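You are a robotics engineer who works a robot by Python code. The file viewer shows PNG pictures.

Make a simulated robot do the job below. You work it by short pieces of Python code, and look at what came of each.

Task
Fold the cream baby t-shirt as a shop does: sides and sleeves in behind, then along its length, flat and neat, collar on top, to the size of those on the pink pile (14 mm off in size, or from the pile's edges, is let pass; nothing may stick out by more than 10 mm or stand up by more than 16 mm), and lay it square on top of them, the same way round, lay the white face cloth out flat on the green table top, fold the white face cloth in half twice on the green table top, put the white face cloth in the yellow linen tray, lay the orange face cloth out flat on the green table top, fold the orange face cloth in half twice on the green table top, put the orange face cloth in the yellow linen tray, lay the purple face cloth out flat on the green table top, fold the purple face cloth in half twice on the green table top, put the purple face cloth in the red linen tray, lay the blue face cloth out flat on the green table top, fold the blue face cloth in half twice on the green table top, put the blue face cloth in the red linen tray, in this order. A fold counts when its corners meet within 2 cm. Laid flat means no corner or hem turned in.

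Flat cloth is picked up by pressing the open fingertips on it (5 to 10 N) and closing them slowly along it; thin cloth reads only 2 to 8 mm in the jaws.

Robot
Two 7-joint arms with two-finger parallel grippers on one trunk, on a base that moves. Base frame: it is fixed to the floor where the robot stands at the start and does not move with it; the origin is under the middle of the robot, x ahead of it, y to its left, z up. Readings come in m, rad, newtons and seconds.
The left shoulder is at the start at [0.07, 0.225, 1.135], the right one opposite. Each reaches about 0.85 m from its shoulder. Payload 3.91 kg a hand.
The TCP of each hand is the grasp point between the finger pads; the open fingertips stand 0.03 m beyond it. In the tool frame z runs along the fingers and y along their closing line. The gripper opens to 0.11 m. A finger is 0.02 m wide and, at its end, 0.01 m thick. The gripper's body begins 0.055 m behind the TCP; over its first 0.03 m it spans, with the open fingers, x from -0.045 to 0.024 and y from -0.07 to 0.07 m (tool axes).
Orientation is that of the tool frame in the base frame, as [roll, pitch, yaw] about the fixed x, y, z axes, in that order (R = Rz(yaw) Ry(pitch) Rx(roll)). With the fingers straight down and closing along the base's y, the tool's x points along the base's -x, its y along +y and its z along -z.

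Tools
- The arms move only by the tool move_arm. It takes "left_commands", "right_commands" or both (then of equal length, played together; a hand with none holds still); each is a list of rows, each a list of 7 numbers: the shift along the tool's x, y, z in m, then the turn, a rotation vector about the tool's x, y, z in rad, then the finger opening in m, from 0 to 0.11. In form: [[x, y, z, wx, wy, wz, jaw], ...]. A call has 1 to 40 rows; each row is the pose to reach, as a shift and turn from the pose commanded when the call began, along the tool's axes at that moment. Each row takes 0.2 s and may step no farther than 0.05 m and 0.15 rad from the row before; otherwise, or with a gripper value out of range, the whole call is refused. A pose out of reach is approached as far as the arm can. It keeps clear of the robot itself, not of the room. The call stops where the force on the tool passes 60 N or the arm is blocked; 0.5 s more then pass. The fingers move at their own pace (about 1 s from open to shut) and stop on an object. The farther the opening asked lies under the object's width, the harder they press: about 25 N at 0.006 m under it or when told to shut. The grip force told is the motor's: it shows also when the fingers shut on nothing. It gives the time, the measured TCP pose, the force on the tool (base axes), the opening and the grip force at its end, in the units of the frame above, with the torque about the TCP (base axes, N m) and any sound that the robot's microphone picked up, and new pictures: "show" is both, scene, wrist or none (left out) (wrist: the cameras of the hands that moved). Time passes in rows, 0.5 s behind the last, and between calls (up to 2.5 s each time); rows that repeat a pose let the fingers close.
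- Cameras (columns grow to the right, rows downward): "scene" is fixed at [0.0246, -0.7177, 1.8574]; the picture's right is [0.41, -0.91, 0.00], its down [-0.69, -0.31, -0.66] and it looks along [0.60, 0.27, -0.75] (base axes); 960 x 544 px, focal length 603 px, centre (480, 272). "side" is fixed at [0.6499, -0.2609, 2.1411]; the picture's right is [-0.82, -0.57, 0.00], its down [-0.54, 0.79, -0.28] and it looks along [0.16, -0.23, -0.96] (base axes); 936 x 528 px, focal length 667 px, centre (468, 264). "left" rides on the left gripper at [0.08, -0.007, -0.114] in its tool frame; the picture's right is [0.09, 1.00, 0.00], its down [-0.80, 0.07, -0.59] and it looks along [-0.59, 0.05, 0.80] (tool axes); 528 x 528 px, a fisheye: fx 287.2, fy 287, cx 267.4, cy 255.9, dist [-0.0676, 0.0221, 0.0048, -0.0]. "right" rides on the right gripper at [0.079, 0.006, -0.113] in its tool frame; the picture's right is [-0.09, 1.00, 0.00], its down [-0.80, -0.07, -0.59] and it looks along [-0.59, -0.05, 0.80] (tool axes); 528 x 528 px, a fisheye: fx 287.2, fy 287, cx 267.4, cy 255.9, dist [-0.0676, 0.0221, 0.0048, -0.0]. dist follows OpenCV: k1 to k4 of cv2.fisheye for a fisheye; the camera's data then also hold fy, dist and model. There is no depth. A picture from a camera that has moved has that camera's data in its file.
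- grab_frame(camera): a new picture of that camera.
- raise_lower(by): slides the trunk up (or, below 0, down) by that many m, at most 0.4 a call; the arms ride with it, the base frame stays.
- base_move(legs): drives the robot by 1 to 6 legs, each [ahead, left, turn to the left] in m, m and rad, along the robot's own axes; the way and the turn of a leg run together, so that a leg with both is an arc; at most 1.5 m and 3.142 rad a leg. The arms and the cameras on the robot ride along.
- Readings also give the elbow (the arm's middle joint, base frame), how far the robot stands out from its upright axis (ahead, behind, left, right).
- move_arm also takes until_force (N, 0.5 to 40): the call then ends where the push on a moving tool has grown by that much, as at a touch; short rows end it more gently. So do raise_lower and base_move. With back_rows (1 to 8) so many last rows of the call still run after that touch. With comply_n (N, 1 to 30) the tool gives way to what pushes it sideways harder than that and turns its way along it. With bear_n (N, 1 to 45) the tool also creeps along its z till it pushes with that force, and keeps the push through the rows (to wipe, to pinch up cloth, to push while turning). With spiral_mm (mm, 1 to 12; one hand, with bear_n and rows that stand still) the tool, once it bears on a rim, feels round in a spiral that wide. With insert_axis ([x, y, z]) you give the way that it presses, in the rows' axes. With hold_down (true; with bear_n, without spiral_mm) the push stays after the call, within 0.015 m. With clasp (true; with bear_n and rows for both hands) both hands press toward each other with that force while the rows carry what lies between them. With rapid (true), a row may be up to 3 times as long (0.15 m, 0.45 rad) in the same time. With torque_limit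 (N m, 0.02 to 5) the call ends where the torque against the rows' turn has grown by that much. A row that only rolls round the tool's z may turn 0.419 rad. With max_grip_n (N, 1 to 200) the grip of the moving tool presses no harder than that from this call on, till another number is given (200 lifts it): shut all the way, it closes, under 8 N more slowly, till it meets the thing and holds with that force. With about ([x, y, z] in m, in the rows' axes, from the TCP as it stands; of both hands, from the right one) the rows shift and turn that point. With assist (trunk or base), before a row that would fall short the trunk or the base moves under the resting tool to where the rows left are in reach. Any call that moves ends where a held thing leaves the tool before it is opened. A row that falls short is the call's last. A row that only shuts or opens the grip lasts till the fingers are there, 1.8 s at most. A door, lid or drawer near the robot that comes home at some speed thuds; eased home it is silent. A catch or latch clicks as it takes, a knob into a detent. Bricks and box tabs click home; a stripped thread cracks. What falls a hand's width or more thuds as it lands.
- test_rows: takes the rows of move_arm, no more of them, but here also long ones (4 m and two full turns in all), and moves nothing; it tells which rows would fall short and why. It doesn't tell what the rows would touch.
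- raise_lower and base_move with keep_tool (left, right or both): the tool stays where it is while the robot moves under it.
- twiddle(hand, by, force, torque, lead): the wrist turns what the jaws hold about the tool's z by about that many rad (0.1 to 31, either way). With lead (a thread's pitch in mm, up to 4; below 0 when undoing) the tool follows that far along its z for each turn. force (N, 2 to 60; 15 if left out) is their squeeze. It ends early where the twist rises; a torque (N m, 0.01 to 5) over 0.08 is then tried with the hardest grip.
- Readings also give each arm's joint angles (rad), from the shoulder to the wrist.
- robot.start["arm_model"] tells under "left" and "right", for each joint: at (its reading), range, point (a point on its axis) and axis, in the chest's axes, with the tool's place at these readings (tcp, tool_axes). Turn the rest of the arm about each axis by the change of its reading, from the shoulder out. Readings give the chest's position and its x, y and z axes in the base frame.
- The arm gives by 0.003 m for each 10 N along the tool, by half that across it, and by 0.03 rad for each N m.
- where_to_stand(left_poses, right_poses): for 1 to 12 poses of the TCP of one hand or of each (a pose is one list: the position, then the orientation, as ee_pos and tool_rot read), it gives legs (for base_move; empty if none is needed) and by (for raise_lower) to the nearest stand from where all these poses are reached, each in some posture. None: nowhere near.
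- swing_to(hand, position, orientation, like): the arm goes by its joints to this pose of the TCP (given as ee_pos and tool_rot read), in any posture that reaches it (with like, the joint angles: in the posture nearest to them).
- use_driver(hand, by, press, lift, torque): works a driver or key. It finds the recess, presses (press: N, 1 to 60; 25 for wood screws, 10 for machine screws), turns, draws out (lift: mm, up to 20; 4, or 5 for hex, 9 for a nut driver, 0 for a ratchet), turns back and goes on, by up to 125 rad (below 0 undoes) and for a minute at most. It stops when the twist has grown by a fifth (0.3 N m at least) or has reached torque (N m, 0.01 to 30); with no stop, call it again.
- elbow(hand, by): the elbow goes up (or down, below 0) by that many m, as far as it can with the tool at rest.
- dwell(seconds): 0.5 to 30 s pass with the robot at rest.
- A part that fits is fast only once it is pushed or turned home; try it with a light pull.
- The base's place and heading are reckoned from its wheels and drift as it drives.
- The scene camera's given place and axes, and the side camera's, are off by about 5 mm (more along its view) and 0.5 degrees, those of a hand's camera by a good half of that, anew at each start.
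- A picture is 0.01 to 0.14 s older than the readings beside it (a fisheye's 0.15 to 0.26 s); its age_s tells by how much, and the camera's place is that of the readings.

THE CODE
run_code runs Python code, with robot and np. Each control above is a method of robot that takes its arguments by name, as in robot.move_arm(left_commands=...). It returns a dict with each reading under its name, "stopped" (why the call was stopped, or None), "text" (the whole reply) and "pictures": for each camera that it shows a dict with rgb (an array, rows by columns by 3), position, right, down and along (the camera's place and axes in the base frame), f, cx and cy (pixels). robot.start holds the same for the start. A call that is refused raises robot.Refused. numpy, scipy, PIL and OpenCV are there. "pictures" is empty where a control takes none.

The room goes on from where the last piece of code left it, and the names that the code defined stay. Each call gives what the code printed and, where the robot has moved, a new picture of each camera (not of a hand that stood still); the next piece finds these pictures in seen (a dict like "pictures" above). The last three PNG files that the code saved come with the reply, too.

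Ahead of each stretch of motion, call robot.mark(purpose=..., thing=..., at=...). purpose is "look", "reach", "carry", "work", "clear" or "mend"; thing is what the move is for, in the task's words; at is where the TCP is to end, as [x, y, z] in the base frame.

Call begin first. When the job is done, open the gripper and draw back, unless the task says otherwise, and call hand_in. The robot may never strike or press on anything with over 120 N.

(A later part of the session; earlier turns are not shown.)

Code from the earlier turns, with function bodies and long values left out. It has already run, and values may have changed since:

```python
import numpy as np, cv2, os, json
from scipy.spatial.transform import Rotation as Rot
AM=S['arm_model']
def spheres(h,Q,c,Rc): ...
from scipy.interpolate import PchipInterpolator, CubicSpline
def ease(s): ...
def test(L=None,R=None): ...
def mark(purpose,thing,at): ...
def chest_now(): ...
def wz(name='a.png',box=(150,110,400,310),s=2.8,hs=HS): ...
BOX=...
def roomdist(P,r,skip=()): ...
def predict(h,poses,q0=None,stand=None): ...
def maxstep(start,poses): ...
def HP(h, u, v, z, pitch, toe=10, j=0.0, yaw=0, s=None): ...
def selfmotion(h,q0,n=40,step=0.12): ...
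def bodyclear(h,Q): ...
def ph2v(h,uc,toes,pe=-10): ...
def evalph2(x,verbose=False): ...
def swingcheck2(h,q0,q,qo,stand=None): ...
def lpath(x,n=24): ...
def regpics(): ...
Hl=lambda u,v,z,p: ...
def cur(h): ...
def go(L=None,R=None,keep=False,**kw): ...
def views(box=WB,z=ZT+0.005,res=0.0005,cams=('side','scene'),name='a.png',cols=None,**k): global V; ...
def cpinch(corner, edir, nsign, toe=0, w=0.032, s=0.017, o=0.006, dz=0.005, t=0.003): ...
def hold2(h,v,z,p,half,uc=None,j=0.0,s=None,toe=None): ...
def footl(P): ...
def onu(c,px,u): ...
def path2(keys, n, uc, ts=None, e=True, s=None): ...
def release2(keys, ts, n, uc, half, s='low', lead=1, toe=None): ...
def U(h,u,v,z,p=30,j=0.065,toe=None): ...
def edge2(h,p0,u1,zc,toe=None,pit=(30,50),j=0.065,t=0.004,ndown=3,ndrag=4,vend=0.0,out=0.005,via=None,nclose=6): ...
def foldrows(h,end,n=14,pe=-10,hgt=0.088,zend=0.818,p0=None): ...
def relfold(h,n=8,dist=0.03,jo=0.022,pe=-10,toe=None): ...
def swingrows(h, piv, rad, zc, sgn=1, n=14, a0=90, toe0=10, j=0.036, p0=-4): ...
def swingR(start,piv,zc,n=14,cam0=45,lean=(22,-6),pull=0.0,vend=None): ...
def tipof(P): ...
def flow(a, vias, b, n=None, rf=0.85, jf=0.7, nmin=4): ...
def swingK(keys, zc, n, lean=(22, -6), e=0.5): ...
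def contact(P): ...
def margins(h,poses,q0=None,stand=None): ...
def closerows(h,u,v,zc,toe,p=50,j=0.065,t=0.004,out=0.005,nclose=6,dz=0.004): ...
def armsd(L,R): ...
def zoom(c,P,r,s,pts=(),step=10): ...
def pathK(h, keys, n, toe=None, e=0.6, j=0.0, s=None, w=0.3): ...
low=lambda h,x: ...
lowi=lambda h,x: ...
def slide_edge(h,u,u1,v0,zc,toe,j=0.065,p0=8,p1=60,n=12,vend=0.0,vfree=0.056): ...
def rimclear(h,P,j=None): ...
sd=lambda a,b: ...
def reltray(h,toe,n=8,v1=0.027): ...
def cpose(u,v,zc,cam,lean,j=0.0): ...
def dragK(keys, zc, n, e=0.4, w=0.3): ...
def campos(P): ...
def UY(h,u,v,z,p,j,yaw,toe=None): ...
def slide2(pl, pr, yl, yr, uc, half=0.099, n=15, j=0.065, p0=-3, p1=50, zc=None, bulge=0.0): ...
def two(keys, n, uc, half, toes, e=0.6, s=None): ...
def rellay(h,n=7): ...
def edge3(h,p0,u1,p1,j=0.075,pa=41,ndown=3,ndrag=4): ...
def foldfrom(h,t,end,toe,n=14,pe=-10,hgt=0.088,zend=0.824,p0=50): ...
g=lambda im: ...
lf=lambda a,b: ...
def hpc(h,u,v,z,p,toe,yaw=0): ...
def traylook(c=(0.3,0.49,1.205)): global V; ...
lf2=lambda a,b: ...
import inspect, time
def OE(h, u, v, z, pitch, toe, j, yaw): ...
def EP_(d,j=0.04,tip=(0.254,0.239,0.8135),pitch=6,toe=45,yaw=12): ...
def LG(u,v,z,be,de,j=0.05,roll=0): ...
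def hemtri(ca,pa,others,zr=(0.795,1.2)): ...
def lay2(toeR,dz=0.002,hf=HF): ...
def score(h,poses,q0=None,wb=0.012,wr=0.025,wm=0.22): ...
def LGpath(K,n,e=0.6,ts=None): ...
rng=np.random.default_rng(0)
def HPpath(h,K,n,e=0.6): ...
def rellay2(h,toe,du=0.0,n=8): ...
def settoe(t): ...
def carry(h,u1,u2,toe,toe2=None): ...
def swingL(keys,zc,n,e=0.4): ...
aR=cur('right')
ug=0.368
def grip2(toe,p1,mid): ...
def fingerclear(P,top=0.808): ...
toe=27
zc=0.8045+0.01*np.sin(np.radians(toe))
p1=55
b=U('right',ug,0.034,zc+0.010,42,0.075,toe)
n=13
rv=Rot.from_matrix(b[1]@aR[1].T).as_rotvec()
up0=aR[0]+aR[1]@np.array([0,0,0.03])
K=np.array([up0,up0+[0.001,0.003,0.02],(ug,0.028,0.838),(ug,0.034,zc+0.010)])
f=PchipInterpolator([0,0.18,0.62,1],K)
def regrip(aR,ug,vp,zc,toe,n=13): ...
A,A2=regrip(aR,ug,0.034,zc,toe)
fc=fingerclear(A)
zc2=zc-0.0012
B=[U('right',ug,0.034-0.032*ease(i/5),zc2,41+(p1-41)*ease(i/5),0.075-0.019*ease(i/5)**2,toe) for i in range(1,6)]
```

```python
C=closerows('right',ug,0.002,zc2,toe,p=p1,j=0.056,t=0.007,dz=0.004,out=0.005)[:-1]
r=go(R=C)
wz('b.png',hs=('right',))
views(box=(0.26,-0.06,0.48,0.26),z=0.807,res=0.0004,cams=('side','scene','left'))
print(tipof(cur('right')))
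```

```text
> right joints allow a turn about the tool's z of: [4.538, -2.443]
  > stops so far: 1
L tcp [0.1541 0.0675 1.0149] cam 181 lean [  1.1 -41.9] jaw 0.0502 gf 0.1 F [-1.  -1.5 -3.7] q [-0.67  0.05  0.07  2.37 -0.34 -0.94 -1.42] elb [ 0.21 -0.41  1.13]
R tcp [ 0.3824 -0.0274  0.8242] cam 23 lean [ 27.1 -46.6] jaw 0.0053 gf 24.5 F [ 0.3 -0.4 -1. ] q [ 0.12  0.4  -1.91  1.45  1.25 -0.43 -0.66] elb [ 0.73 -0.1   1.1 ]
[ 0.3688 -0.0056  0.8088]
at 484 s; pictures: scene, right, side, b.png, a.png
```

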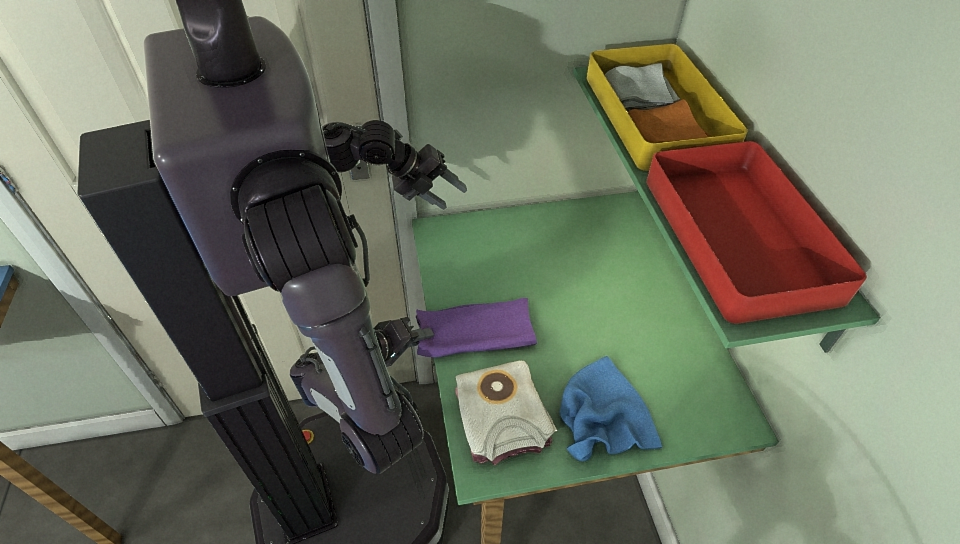

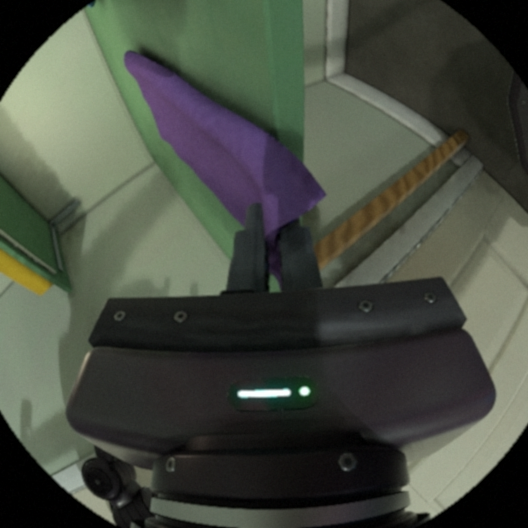

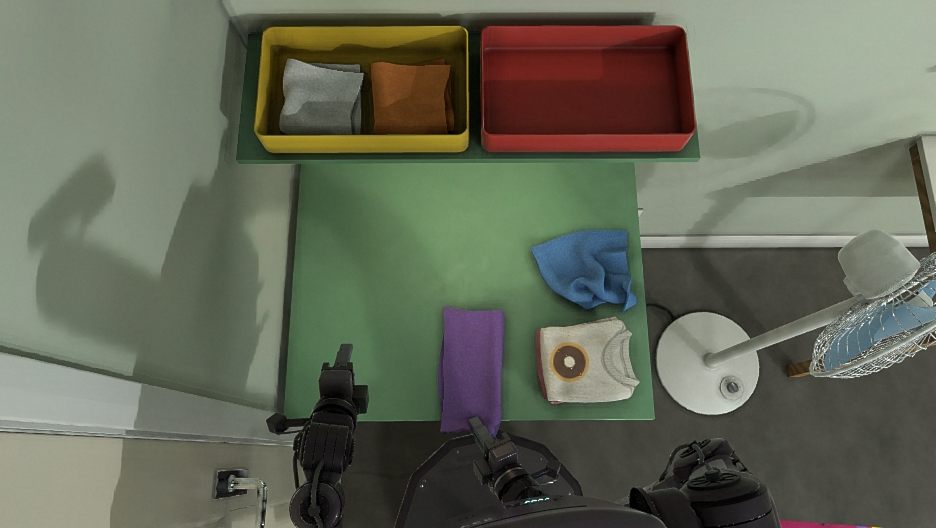

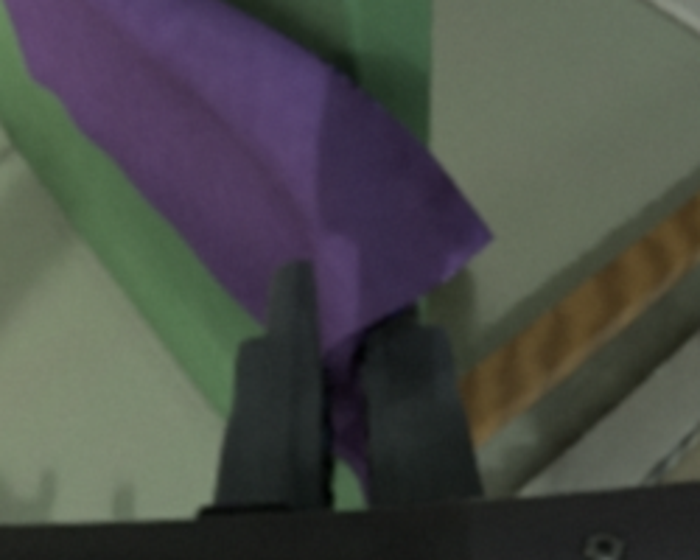

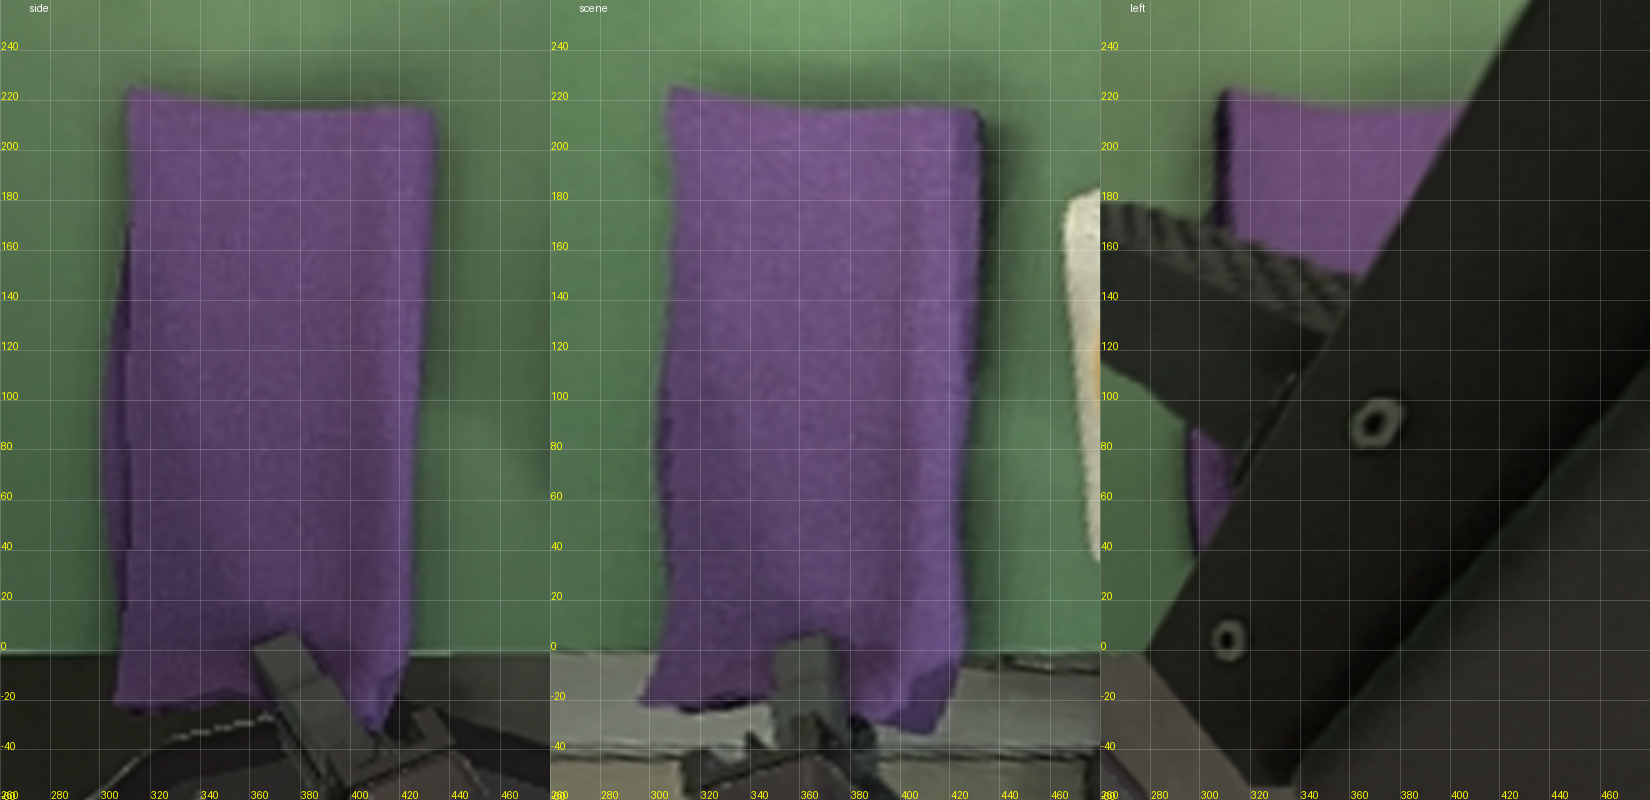

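```python
tR=tipof(cur('right'))
F=foldfrom('right',tR,(0.376,0.186),toe,16,pe=-12,zend=0.831,p0=p1)
print(margins('right',F),maxstep(cur('right'),F),test(R=F))
mark('work','purple face cloth',F[-1][0])
r=go(R=F)
views(box=(0.26,0.05,0.48,0.27),z=0.812,res=0.0003,cams=('side','scene','left','right'),cols=2)
```

```text
mar 0.25@0 j4 body 0.024@5 err 0.000 pile 0.028 q [ 0.69  0.46 -1.1   1.17 -1.09 -0.17  0.6 ] 0.6376642477958979 every row is in reach
  > right joints allow a turn about the tool's z of: [3.142, -4.538]
  > stops so far: 1
L tcp [0.1542 0.0676 1.0149] cam 181 lean [  1.1 -41.9] jaw 0.0502 gf 0.1 F [-1.1 -0.6 -3.5] q [-0.68  0.05  0.07  2.37 -0.34 -0.94 -1.42] elb [ 0.22 -0.41  1.14]
R tcp [0.3892 0.1921 0.858 ] cam 354 lean [26.9 10.3] jaw 0.0053 gf 24.6 F [-1.5 -3.2  0.2] q [ 0.66  0.46 -1.05  1.2  -1.11 -0.22  0.59] elb [0.71 0.05 1.17]
at 488 s; pictures: scene, right, side, a.png
```

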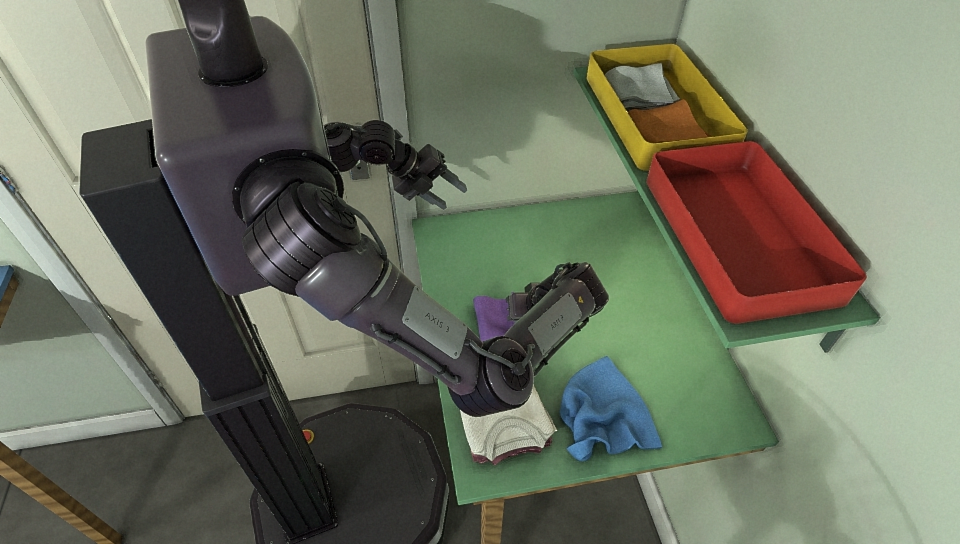

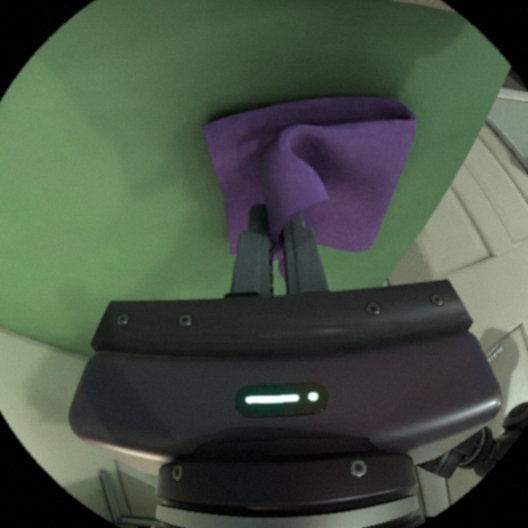

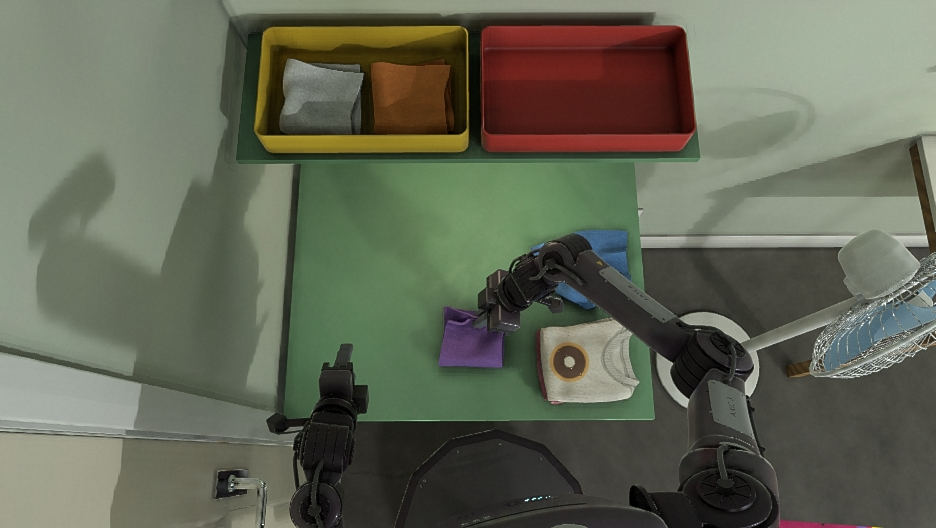

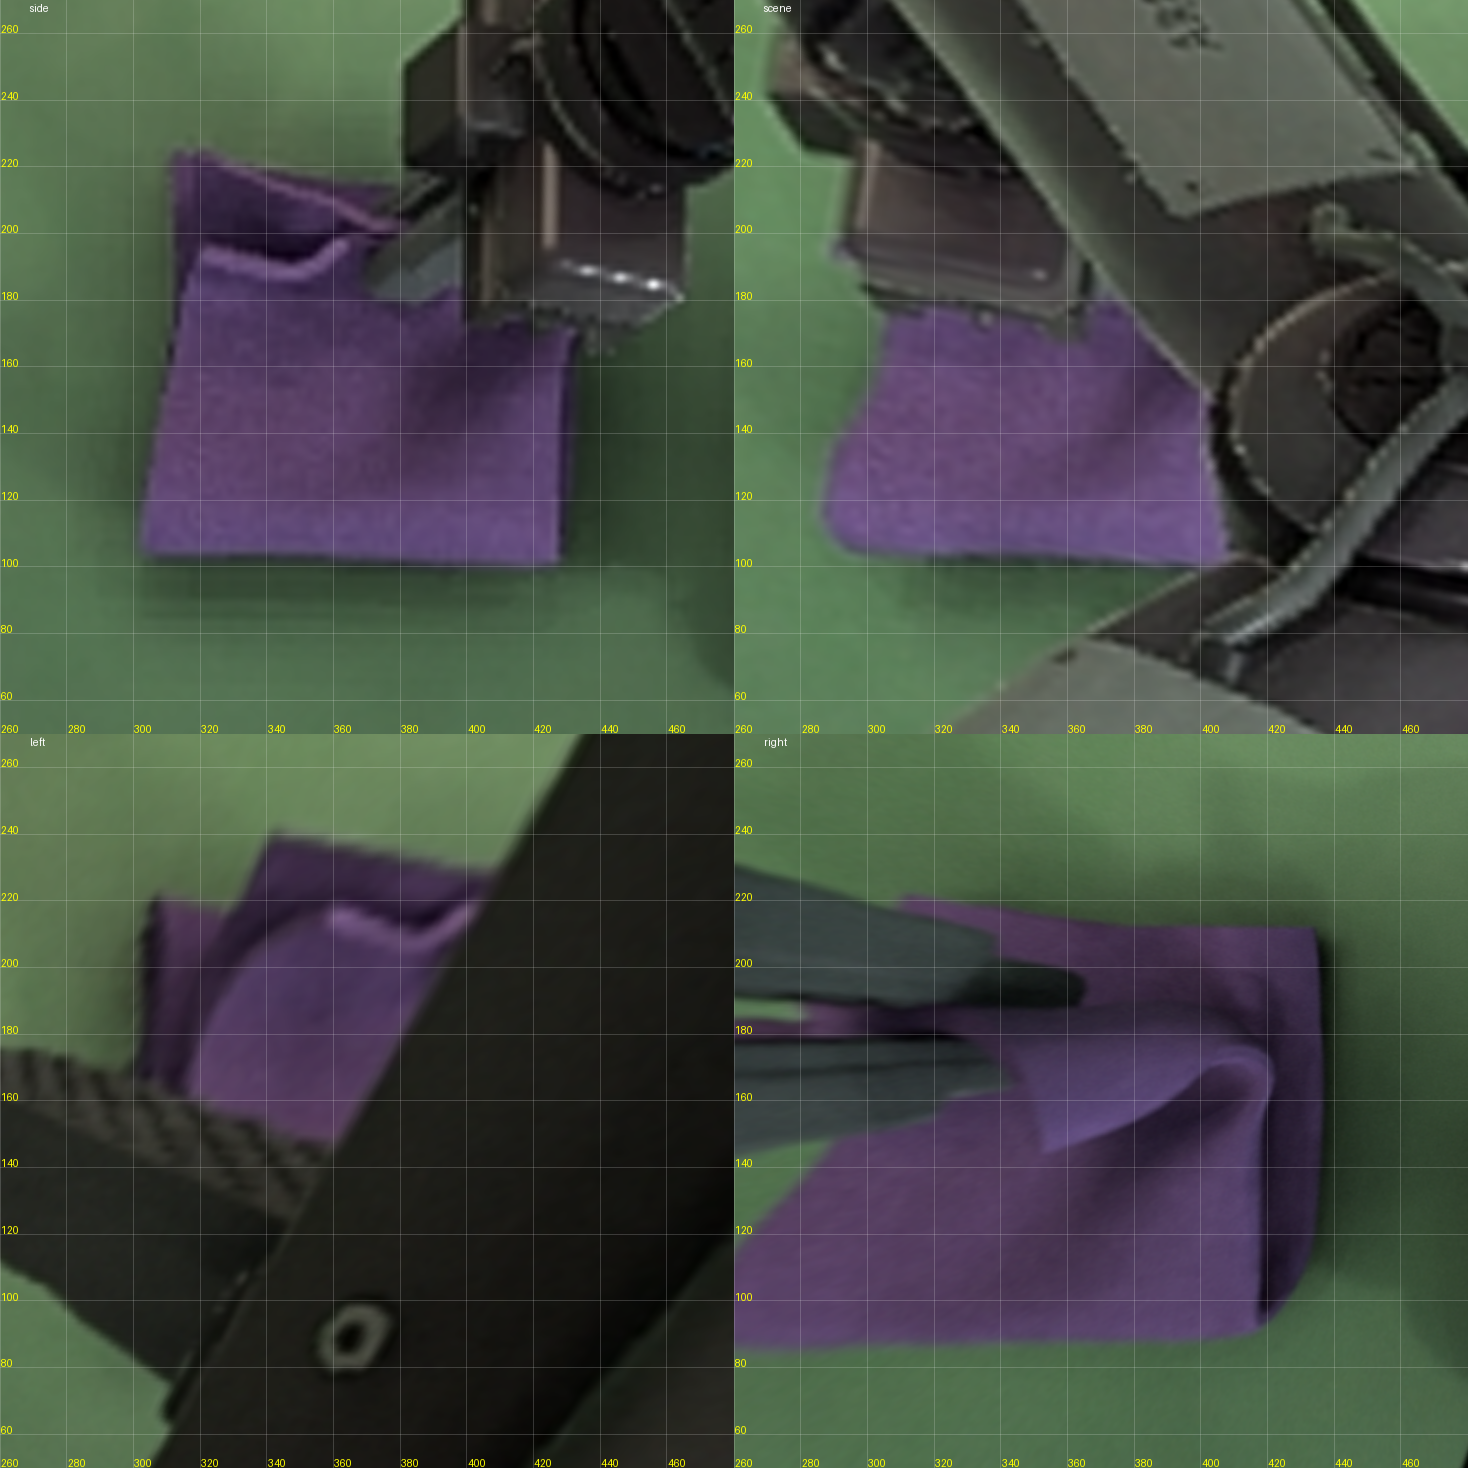

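```python
Rr=relfold('right',dist=0.034,jo=0.022,pe=-12,toe=toe)
print(margins('right',Rr),[np.round(low('right',x),3) for x in Rr])
mark('clear','purple face cloth',Rr[-1][0])
r=go(R=Rr)
views(box=(0.26,0.05,0.48,0.27),z=0.812,res=0.0003,cams=('side','scene','left','right'),cols=2)
```

```text
mar 0.26@7 j4 body 0.052@5 err 0.000 pile 0.027 q [ 0.77  0.42 -1.03  1.08 -1.2  -0.17  0.58] [array([0.376, 0.171, 0.834]), array([0.376, 0.169, 0.834]), array([0.376, 0.171, 0.834]), array([0.376, 0.178, 0.835]), array([0.376, 0.19 , 0.837]), array([0.376, 0.199, 0.841]), array([0.376, 0.203, 0.851]), array([0.376, 0.205, 0.869])]
  > right joints allow a turn about the tool's z of: [2.793, -4.538]
  > stops so far: 1
L tcp [0.1543 0.0676 1.015 ] cam 181 lean [  1.1 -41.9] jaw 0.0502 gf 0.0 F [-1.5 -1.  -2.7] q [-0.68  0.05  0.07  2.37 -0.34 -0.94 -1.42] elb [ 0.22 -0.41  1.14]
R tcp [0.389  0.2314 0.8905] cam 354 lean [27.1 10.8] jaw 0.0262 gf 0.0 F [-1.2  0.1  0.1] q [ 0.76  0.43 -1.02  1.1  -1.21 -0.18  0.6 ] elb [0.7  0.07 1.19]
at 490 s; pictures: scene, right, side, a.png
```

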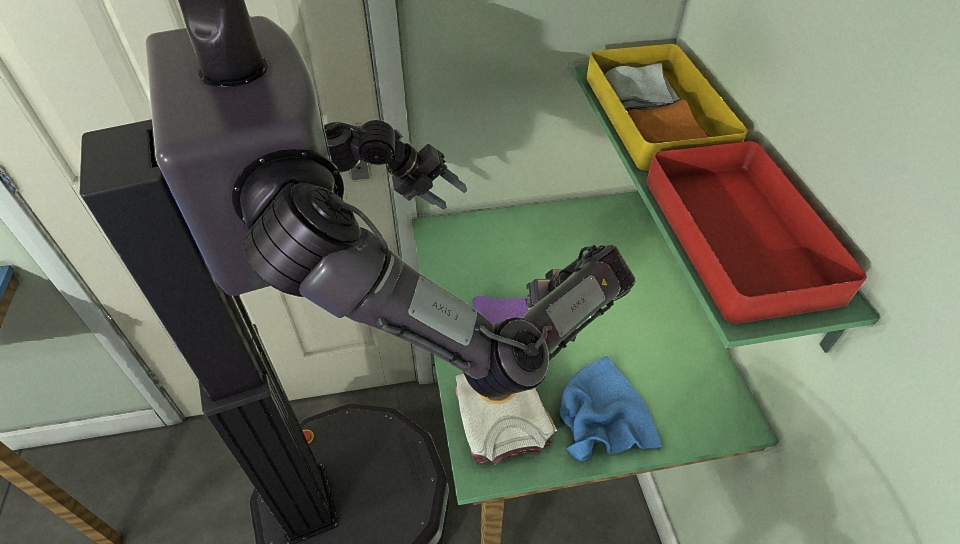

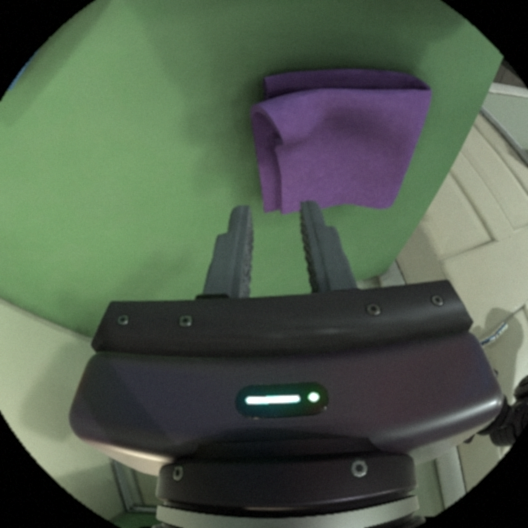

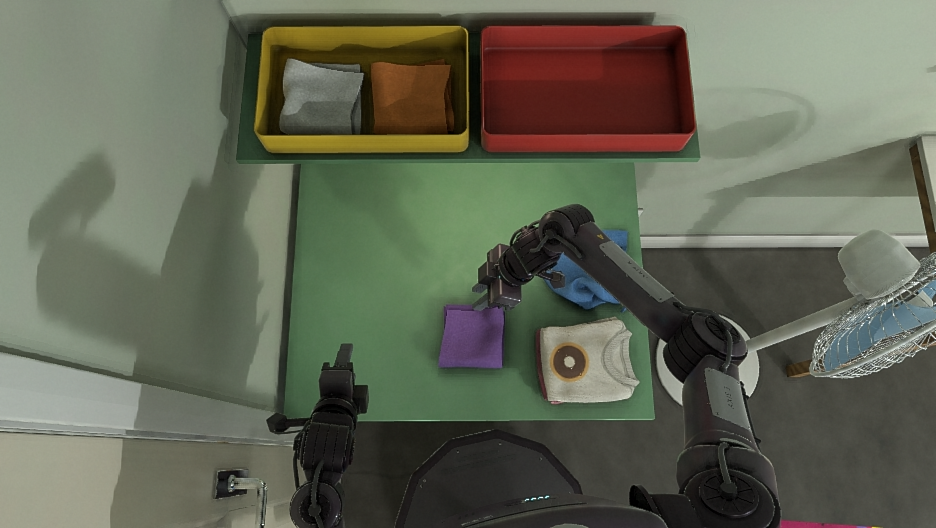

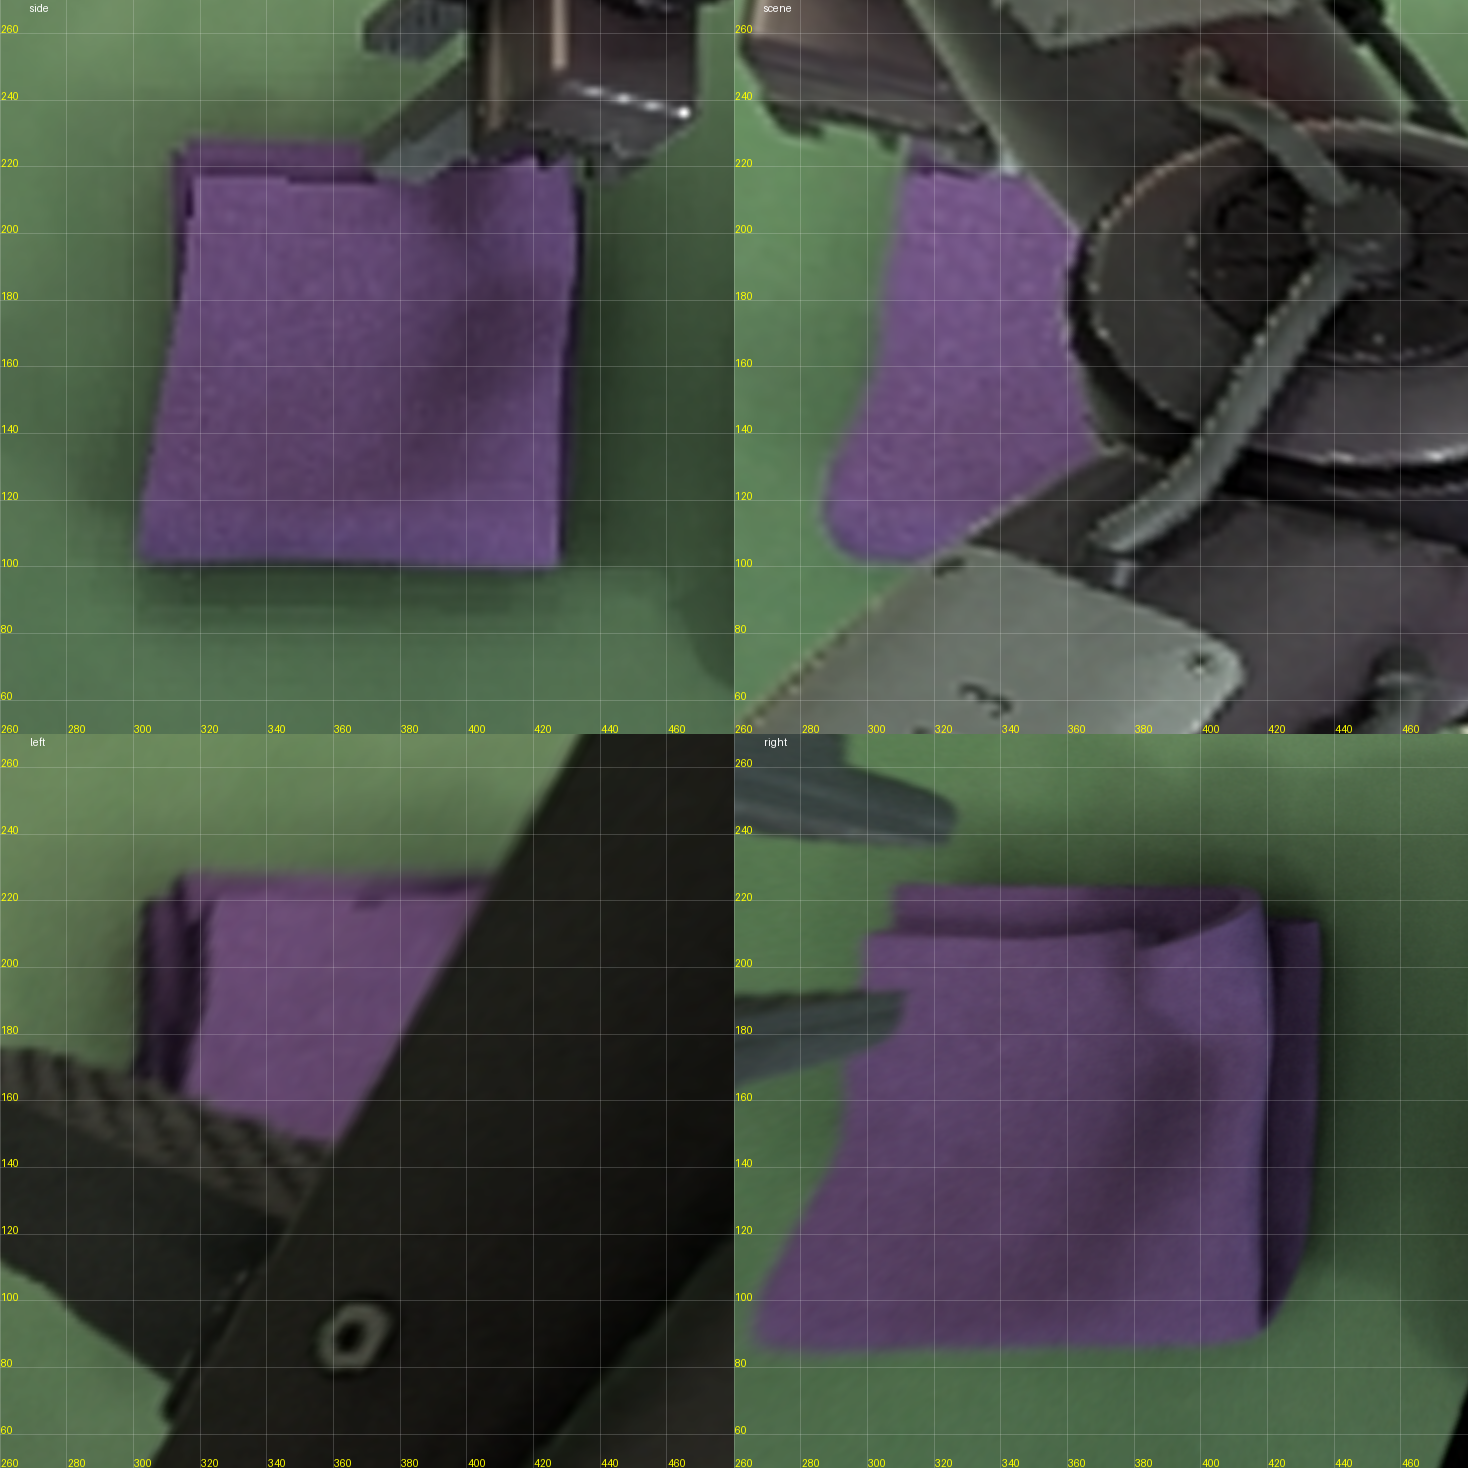

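```python
aR=cur('right');ub=0.367
def pickplan(toe,p1=57,u0=ub,v0=0.139):
    zc=0.8127+0.01*np.sin(np.radians(toe))
    b=U('right',u0,v0,zc+0.016,6,0.065,toe)
    A=flow(aR,[(u0+0.004,0.16,0.862)],b,n=8,jf=0.6)
    D=[U('right',u0,v0,zc+0.006,6,0.065,toe),U('right',u0,v0,zc,6,0.065,toe)]
    S=slide_edge('right',u0,u0,v0,zc,toe,p0=6,p1=p1,n=15)
    C=closerows('right',u0,0,zc,toe,p=p1,t=0.012,dz=0.003,out=0.003)
    return A,D,S,C
def score2(h,poses,q0,skip=('trays',),wb=0.012,wr=0.02,wm=0.18):
    Q,P,r,e=predict(h,poses,q0);m=AM[h];mar=np.minimum(Q-m['lo'],m['hi']-Q).min();bc=bodyclear(h,Q).min();d=roomdist(P,r)
    rm=min(v.min() for k,v in d.items() if k not in skip)
    return 30*max(0,wm-mar)+200*max(0,wb-bc)+200*max(0,wr-rm)+500*e+0.1*np.abs(np.diff(np.vstack([q0,Q]),axis=0)).sum()
def carryR(t,p1,toe,u2,x):
    # x: pitch, toe, yaw, u and v at the two middle keys
    K=[(*t,p1,toe,0),(t[0],0.012,0.853,p1-3,toe,0),(t[0]+0.004,0.07,0.925,(p1+x[0])/2-3,toe,x[2]*0.3),(x[3],x[4],1.08,x[0],x[1],x[2]),(x[8],x[9],1.32,x[5],x[6],x[7]),
       (u2,0.40,1.372,(x[5]+50)/2,(x[6]+toe)/2,x[7]*0.3),(u2,0.495,1.352,50,toe,0),(u2,0.531,1.302,44,toe,0),(u2,0.527,1.283,42,toe,0),(u2,0.49,1.267,36,toe,0)]
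    A=pathK('right',K,30,e=0.5)
    B=pathK('right',[(u2,*k,toe,0) for k in[(0.49,1.267,36),(0.468,1.242,28),(0.452,1.21,22)]],6)
    return A,B
res={}
for toe in(24,):
    A,D,S,C=pickplan(toe);print(margins('right',A+D+S+C),maxstep(aR,A+D+S),fingerclear(D+S,0.7992))
    q2=predict('right',A+D+S+C)[0][-1];t=tipof(C[-1])
    for u2 in(0.465,0.612):
        x0=np.array([52,toe,0,ub+(u2-ub)*0.4,0.195,57,toe,0,ub+(u2-ub)*0.85,0.295]);sg=np.array([8,6,8,0.03,0.025,8,6,8,0.02,0.012]);best=None;t_=time.time()
        for it in range(250):
            x=x0 if it==0 else (best[1] if it>50 else x0)+sg*rng.normal(size=10)*(0.4 if it>50 else 1)
            x[9]=min(x[9],0.305);x[4]=min(x[4],0.26)
            CA,CB=carryR(t,57,toe,u2,x);sc=score2('right',CA+CB,q2)+0.02*(((x-x0)/sg)**2).sum()+5*max(0,maxstep(C[-1],CA)-1)
            if best is None or sc<best[0]:best=(sc,x.copy(),CA,CB)
            if time.time()-t_>25:break
        res[toe,u2]=best;print(toe,u2,it,round(best[0],2),np.round(best[1],3),margins('right',best[2]+best[3],q2))
```

```text
mar 0.10@29 j4 body 0.045@24 err 0.000 pile 0.018 q [ 0.14  0.33 -1.98  1.4   1.37 -0.5  -0.7 ] 0.9808050974709612 [0.012 0.006 0.006 0.006 0.006 0.005 0.006 0.011 0.014 0.014 0.014 0.014 0.014 0.015 0.015 0.015 0.015]
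24 0.465 230 3.9 [61.47  26.214 12.083  0.422  0.232 63.671 26.881  7.506  0.433  0.304] mar 0.10@0 j4 body 0.015@7 err 0.000 shelf 0.026 trays -0.020 fan 0.020 q [ 1.76  0.7  -1.64  1.24 -1.11  0.17  0.75]
24 0.612 204 6.6 [37.198 17.959 -2.9    0.461  0.26  57.859 33.281 -6.057  0.569  0.3  ] mar 0.10@0 j4 body 0.003@5 err 0.000 shelf 0.026 trays -0.020 fan 0.021 q [-0.8   2.36  0.46  1.38 -0.48  0.62  0.97]
at 490 s; pictures: none, as the robot has not moved
```

```python
c_,Rc_=chest_now();m=AM['right']
def family(h,pose,qseed):
    Q,P,r,e=predict(h,[pose]*6,qseed);F=selfmotion(h,Q[-1]);Pq,rq=spheres(h,F,c_,Rc_);d=roomdist(Pq,rq);bc=bodyclear(h,F);m=AM[h]
    for i in np.linspace(0,len(F)-1,10).astype(int):
        print('   ',np.round(F[i],2),'elb',np.round(Pq[i,5],2),'mar %.2f body %.3f'%(np.minimum(F[i]-m['lo'],m['hi']-F[i]).min(),bc[i]),{k:round(float(v[i].min()),3) for k,v in d.items() if v[i].min()<0.06 and k!='trays'})
for u2 in(0.465,0.612):
  for toe in(14,24):
    print(u2,toe);family('right',HP('right',u2,0.452,1.21,22,toe),np.array([0.9,0.1,-0.3,1.3,-0.5,-1.7,-0.8]))
```

```text
0.465 14
    [ 1.02  0.05 -0.32  1.16  1.29 -1.96 -2.39] elb [0.58 0.11 1.24] mar 0.05 body 0.034 {'shelf': 0.027}
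    [ 0.96  0.01 -0.22  1.25  1.04 -1.9  -2.19] elb [0.58 0.1  1.23] mar 0.11 body 0.032 {'shelf': 0.027}
    [ 0.91 -0.02 -0.13  1.32  0.77 -1.86 -1.99] elb [0.57 0.09 1.21] mar 0.15 body 0.031 {'shelf': 0.027}
    [ 0.87 -0.06 -0.04  1.36  0.5  -1.84 -1.79] elb [0.56 0.09 1.21] mar 0.17 body 0.029 {'shelf': 0.027}
    [ 0.86 -0.1   0.05  1.39  0.22 -1.83 -1.59] elb [0.56 0.08 1.2 ] mar 0.18 body 0.027 {'shelf': 0.027}
    [ 0.86 -0.14  0.17  1.39 -0.16 -1.83 -1.32] elb [0.54 0.08 1.2 ] mar 0.18 body 0.024 {'shelf': 0.027}
    [ 0.88 -0.17  0.27  1.37 -0.43 -1.84 -1.12] elb [0.54 0.08 1.21] mar 0.17 body 0.022 {'shelf': 0.027}
    [ 0.92 -0.2   0.37  1.33 -0.71 -1.86 -0.91] elb [0.53 0.08 1.22] mar 0.15 body 0.021 {'shelf': 0.027}
    [ 0.98 -0.22  0.47  1.27 -0.97 -1.89 -0.71] elb [0.52 0.09 1.23] mar 0.12 body 0.021 {'shelf': 0.027}
    [ 1.07 -0.25  0.62  1.15 -1.31 -1.97 -0.46] elb [0.52 0.1  1.25] mar 0.04 body 0.020 {'shelf': 0.027}
0.465 24
    [ 1.01 -0.01 -0.12  1.16  1.35 -1.97 -2.58] elb [0.57 0.11 1.24] mar 0.04 body 0.032 {'shelf': 0.026}
    [ 0.95 -0.06 -0.02  1.25  1.1  -1.9  -2.39] elb [0.56 0.1  1.23] mar 0.11 body 0.029 {'shelf': 0.026}
    [ 0.91 -0.1   0.06  1.32  0.83 -1.86 -2.18] elb [0.55 0.09 1.21] mar 0.15 body 0.027 {'shelf': 0.026}
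    [ 0.87 -0.16  0.18  1.38  0.46 -1.83 -1.91] elb [0.54 0.08 1.21] mar 0.18 body 0.023 {'shelf': 0.026}
    [ 0.86 -0.2   0.27  1.4   0.19 -1.82 -1.71] elb [0.53 0.07 1.21] mar 0.19 body 0.019 {'shelf': 0.026}
    [ 0.87 -0.23  0.36  1.41 -0.1  -1.82 -1.51] elb [0.52 0.07 1.21] mar 0.17 body 0.016 {'shelf': 0.026}
    [ 0.91 -0.27  0.49  1.38 -0.47 -1.83 -1.24] elb [0.51 0.07 1.22] mar 0.13 body 0.014 {'shelf': 0.026}
    [ 0.96 -0.28  0.59  1.34 -0.74 -1.85 -1.04] elb [0.51 0.08 1.23] mar 0.12 body 0.014 {'shelf': 0.026}
    [ 1.02 -0.29  0.7   1.27 -1.   -1.88 -0.84] elb [0.51 0.09 1.24] mar 0.11 body 0.016 {'shelf': 0.026}
    [ 1.11 -0.3   0.86  1.16 -1.34 -1.97 -0.59] elb [0.5  0.1  1.27] mar 0.04 body 0.018 {'shelf': 0.026}
0.612 14
    [ 0.87  0.17  0.06  1.37  0.81 -1.97 -2.28] elb [0.63 0.1  1.21] mar 0.03 body 0.043 {'shelf': 0.027}
    [ 0.85  0.13  0.14  1.4   0.63 -1.95 -2.15] elb [0.62 0.09 1.2 ] mar 0.06 body 0.041 {'shelf': 0.027}
    [ 0.84  0.09  0.21  1.43  0.45 -1.93 -2.03] elb [0.61 0.09 1.2 ] mar 0.08 body 0.039 {'shelf': 0.027}
    [ 0.84  0.05  0.28  1.44  0.26 -1.92 -1.9 ] elb [0.6  0.09 1.2 ] mar 0.09 body 0.037 {'shelf': 0.027}
    [ 0.85  0.02  0.35  1.45  0.08 -1.91 -1.77] elb [0.59 0.09 1.2 ] mar 0.09 body 0.035 {'shelf': 0.027}
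    [ 0.86 -0.01  0.42  1.45 -0.11 -1.91 -1.64] elb [0.59 0.09 1.2 ] mar 0.09 body 0.033 {'shelf': 0.027}
    [ 0.88 -0.04  0.5   1.44 -0.3  -1.92 -1.51] elb [0.58 0.09 1.21] mar 0.09 body 0.032 {'shelf': 0.027}
    [ 0.91 -0.07  0.57  1.42 -0.48 -1.93 -1.39] elb [0.57 0.09 1.21] mar 0.07 body 0.031 {'shelf': 0.027}
    [ 0.95 -0.09  0.64  1.4  -0.66 -1.95 -1.26] elb [0.57 0.1  1.22] mar 0.06 body 0.030 {'shelf': 0.027}
    [ 0.99 -0.11  0.72  1.36 -0.84 -1.98 -1.14] elb [0.56 0.1  1.23] mar 0.03 body 0.029 {'shelf': 0.027}
0.612 24
    [ 0.9   0.08  0.3   1.35  0.69 -1.98 -2.32] elb [0.61 0.1  1.21] mar 0.03 body 0.038 {'shelf': 0.026}
    [ 0.9   0.05  0.34  1.37  0.6  -1.97 -2.26] elb [0.6  0.1  1.21] mar 0.04 body 0.037 {'shelf': 0.026}
    [ 0.89  0.01  0.41  1.39  0.42 -1.95 -2.13] elb [0.59 0.1  1.21] mar 0.05 body 0.035 {'shelf': 0.026}
    [ 0.9  -0.02  0.48  1.41  0.23 -1.94 -2.  ] elb [0.58 0.09 1.21] mar 0.06 body 0.033 {'shelf': 0.026}
    [ 0.91 -0.04  0.52  1.41  0.14 -1.94 -1.94] elb [0.58 0.09 1.21] mar 0.07 body 0.032 {'shelf': 0.026}
    [ 0.92 -0.07  0.59  1.41 -0.04 -1.94 -1.81] elb [0.57 0.09 1.21] mar 0.07 body 0.031 {'shelf': 0.026}
    [ 0.95 -0.1   0.67  1.41 -0.23 -1.94 -1.68] elb [0.56 0.1  1.22] mar 0.06 body 0.029 {'shelf': 0.026}
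    [ 0.96 -0.11  0.71  1.4  -0.32 -1.95 -1.62] elb [0.56 0.1  1.22] mar 0.06 body 0.029 {'shelf': 0.026}
    [ 1.   -0.13  0.78  1.38 -0.5  -1.96 -1.49] elb [0.55 0.1  1.23] mar 0.05 body 0.028 {'shelf': 0.026}
    [ 1.04 -0.14  0.86  1.35 -0.68 -1.98 -1.37] elb [0.55 0.11 1.24] mar 0.03 body 0.027 {'shelf': 0.026}
at 490 s; pictures: none, as the robot has not moved
```

```python
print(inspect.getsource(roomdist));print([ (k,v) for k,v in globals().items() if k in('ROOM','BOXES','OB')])
def pickplan(toe,p1=57,u0=ub,v0=0.139,u1=None,pm=0,tm=0):
    u1=u0 if u1 is None else u1
    zc=0.8127+0.01*np.sin(np.radians(toe))
    b=U('right',u0,v0,zc+0.016,6,0.065,toe)
    A=flow(aR,[(u0+0.004,0.16,0.862)],b,n=8,jf=0.6)
    D=[U('right',u0,v0,zc+0.006,6,0.065,toe),U('right',u0,v0,zc,6,0.065,toe)]
    S=slide_edge('right',u0,u1,v0,zc,toe,p0=6,p1=p1,n=15)
    C=closerows('right',u1,0,zc,toe,p=p1,t=0.012,dz=0.003,out=0.003)
    return A,D,S,C
for toe in(10,15,20,27):
    for u1,p1 in((0.367,55),(0.39,55),(0.39,50)):
        A,D,S,C=pickplan(toe,p1,u1=u1);print(toe,u1,p1,margins('right',A+D+S+C))
```

```text
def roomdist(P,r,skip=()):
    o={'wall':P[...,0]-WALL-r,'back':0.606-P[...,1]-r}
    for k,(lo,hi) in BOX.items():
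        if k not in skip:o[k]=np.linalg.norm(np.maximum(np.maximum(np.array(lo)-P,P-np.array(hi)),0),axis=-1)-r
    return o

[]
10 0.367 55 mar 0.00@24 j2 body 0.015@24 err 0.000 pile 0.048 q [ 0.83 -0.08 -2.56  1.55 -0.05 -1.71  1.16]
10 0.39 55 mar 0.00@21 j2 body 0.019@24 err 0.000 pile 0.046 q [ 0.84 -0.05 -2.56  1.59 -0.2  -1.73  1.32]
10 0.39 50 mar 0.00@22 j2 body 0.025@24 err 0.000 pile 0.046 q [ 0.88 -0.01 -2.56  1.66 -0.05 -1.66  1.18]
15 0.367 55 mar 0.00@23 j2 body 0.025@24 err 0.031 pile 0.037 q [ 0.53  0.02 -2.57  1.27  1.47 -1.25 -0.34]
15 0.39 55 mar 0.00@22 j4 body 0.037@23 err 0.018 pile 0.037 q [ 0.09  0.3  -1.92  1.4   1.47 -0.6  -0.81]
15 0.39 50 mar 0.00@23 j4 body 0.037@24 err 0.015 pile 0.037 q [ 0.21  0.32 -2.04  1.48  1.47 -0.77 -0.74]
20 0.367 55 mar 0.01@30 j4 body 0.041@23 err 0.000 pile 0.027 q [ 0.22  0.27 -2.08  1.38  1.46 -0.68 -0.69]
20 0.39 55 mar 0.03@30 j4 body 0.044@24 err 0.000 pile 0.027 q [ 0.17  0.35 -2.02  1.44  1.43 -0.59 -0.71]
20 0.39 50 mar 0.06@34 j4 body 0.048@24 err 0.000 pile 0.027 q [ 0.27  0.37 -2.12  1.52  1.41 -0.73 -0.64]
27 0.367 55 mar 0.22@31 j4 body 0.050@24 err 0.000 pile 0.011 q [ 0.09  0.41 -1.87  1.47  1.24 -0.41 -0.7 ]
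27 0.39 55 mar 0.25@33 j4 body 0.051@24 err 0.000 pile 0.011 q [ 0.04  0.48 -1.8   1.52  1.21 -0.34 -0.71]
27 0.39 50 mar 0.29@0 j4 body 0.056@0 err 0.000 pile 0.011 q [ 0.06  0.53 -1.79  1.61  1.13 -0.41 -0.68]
at 490 s; pictures: none, as the robot has not moved
```

```python
print(BOX)
toe=25;A,D,S,C=pickplan(toe,55);print(margins('right',A+D+S+C))
q2=predict('right',A+D+S+C)[0][-1];t=tipof(C[-1])
def carryR(t,p1,toe,u2,x,pe=24,ze=1.213):
    K=[(*t,p1,toe,0),(t[0],0.012,0.853,p1-3,toe,0),(t[0]+0.004+0.15*(x[3]-t[0]),0.07,0.925,(p1+x[0])/2,(2*toe+x[1])/3,x[2]*0.3),(x[3],x[4],1.08,x[0],x[1],x[2]),(x[8],x[9],1.32,x[5],x[6],x[7]),
       ((2*u2+x[8])/3,0.40,1.372,(x[5]+50)/2,(x[6]+toe)/2,x[7]*0.4),(u2,0.495,1.352,50,toe,0),(u2,0.531,1.302,44,toe,0),(u2,0.527,1.283,42,toe,0),(u2,0.49,1.267,36,toe,0)]
    A=pathK('right',K,30,e=0.5)
    B=pathK('right',[(u2,*k,toe,0) for k in[(0.49,1.267,36),(0.468,1.243,29),(0.453,ze,pe)]],6)
    return A,B
def search(u2,x0,T=25,wa=0):
    sg=np.array([8,6,8,0.03,0.025,8,6,8,0.02,0.012]);best=None;t_=time.time()
    for it in range(400):
        x=x0.copy() if it==0 else (best[1] if it>40 else x0)+sg*rng.normal(size=10)*(0.4 if it>40 else 1)
        x[9]=min(x[9],0.305);x[4]=min(x[4],0.27)
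        CA,CB=carryR(t,55,toe,u2,x);sc=score2('right',CA+CB,q2,wm=0.12,wr=0.025)+0.02*(((x-x0)/sg)**2).sum()+5*max(0,maxstep(C[-1],CA)-1)
        if best is None or sc<best[0]:best=(sc,x.copy(),CA,CB)
        if time.time()-t_>T:break
    print(u2,it,round(best[0],2),np.round(best[1],3),margins('right',best[2]+best[3],q2));return best
bA=search(0.465,np.array([42,12,0,0.45,0.24,55,15,0,0.49,0.30]))
bB=search(0.612,np.array([42,10,0,0.50,0.24,55,12,0,0.59,0.30]))
```

```text
{'shelf': ([-0.005, 0.377, 1.155], [0.725, 0.606, 1.181]), 'trays': ([0.04, 0.39, 1.18], [0.7, 0.57, 1.25]), 'handle': ([-0.03, -0.23, 1.005], [0.043, -0.1, 1.035]), 'fan': ([0.97, 0.0, 0.7], [1.4, 0.4, 1.5]), 'pile': ([0.495, 0.025, 0.78], [0.69, 0.195, 0.872])}
mar 0.15@29 j4 body 0.048@24 err 0.000 pile 0.016 q [ 0.15  0.36 -1.95  1.45  1.32 -0.5  -0.69]
0.465 265 1.71 [45.728 20.997 26.944  0.395  0.242 54.089 12.954 13.84   0.483  0.305] mar 0.16@0 j4 body 0.014@6 err 0.000 shelf 0.029 trays -0.020 fan 0.027 q [ 1.57  0.71 -1.31  1.24 -1.23 -0.01  0.63]
0.612 273 4.05 [ 65.001  14.579   6.952   0.464   0.27   65.217  14.556 -26.255   0.536   0.305] mar 0.08@35 j5 body 0.015@7 err 0.000 shelf 0.029 trays -0.020 fan 0.032 q [ 0.91 -0.07  0.56  1.43  0.1  -1.92 -1.94]
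at 490 s; pictures: none, as the robot has not moved
```

```python
CA,CB=bA[2],bA[3]
print(rimclear('right',CA[-8:]+CB,0.011))
Q,P,r_,e=predict('right',CA+CB,q2);print(np.round(P[::3,5],2))
print(test(R=A+D+S),maxstep(aR,A+D+S),fingerclear(D+S,0.7992))
mark('reach','purple face cloth',D[-1][0])
r=go(R=A+D,keep=True)
wz('b.png',hs=('right',),box=(100,60,450,320),s=2.5)
views(box=(0.26,0.03,0.48,0.27),z=0.812,res=0.0003,cams=('side','left'))
```

```text
[0.124 0.109 0.1   0.089 0.076 0.059 0.045 0.04  0.038 0.035 0.031 0.026 0.018 0.013]
[[ 0.72 -0.08  1.1 ]
 [ 0.75 -0.04  1.13]
 [ 0.81  0.02  1.21]
 [ 0.85  0.04  1.29]
 [ 0.86  0.04  1.34]
 [ 0.88  0.02  1.38]
 [ 0.87  0.04  1.41]
 [ 0.82  0.08  1.42]
 [ 0.78  0.11  1.41]
 [ 0.75  0.13  1.4 ]
 [ 0.76  0.12  1.4 ]
 [ 0.76  0.12  1.39]]
every row is in reach 0.9405899897381604 [0.012 0.006 0.006 0.006 0.006 0.005 0.006 0.01  0.014 0.014 0.014 0.014 0.014 0.015 0.015 0.015 0.015]
  > right joints allow a turn about the tool's z of: [3.665, -4.363]
  > stops so far: 1
L tcp [0.1544 0.0674 1.015 ] cam 181 lean [  1.1 -41.9] jaw 0.0502 gf 0.1 F [-1.3 -0.8 -2.8] q [-0.67  0.05  0.07  2.37 -0.34 -0.94 -1.42] elb [ 0.21 -0.41  1.13]
R tcp [0.3801 0.1037 0.8414] cam 3 lean [24.8 -5.5] jaw 0.0652 gf 0.5 F [-1.2 -0.8  2.2] q [ 0.4   0.62 -1.18  1.66 -0.64 -0.61  0.49] elb [ 0.77 -0.01  1.15]
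at 493 s; pictures: scene, right, side, b.png, a.png
```

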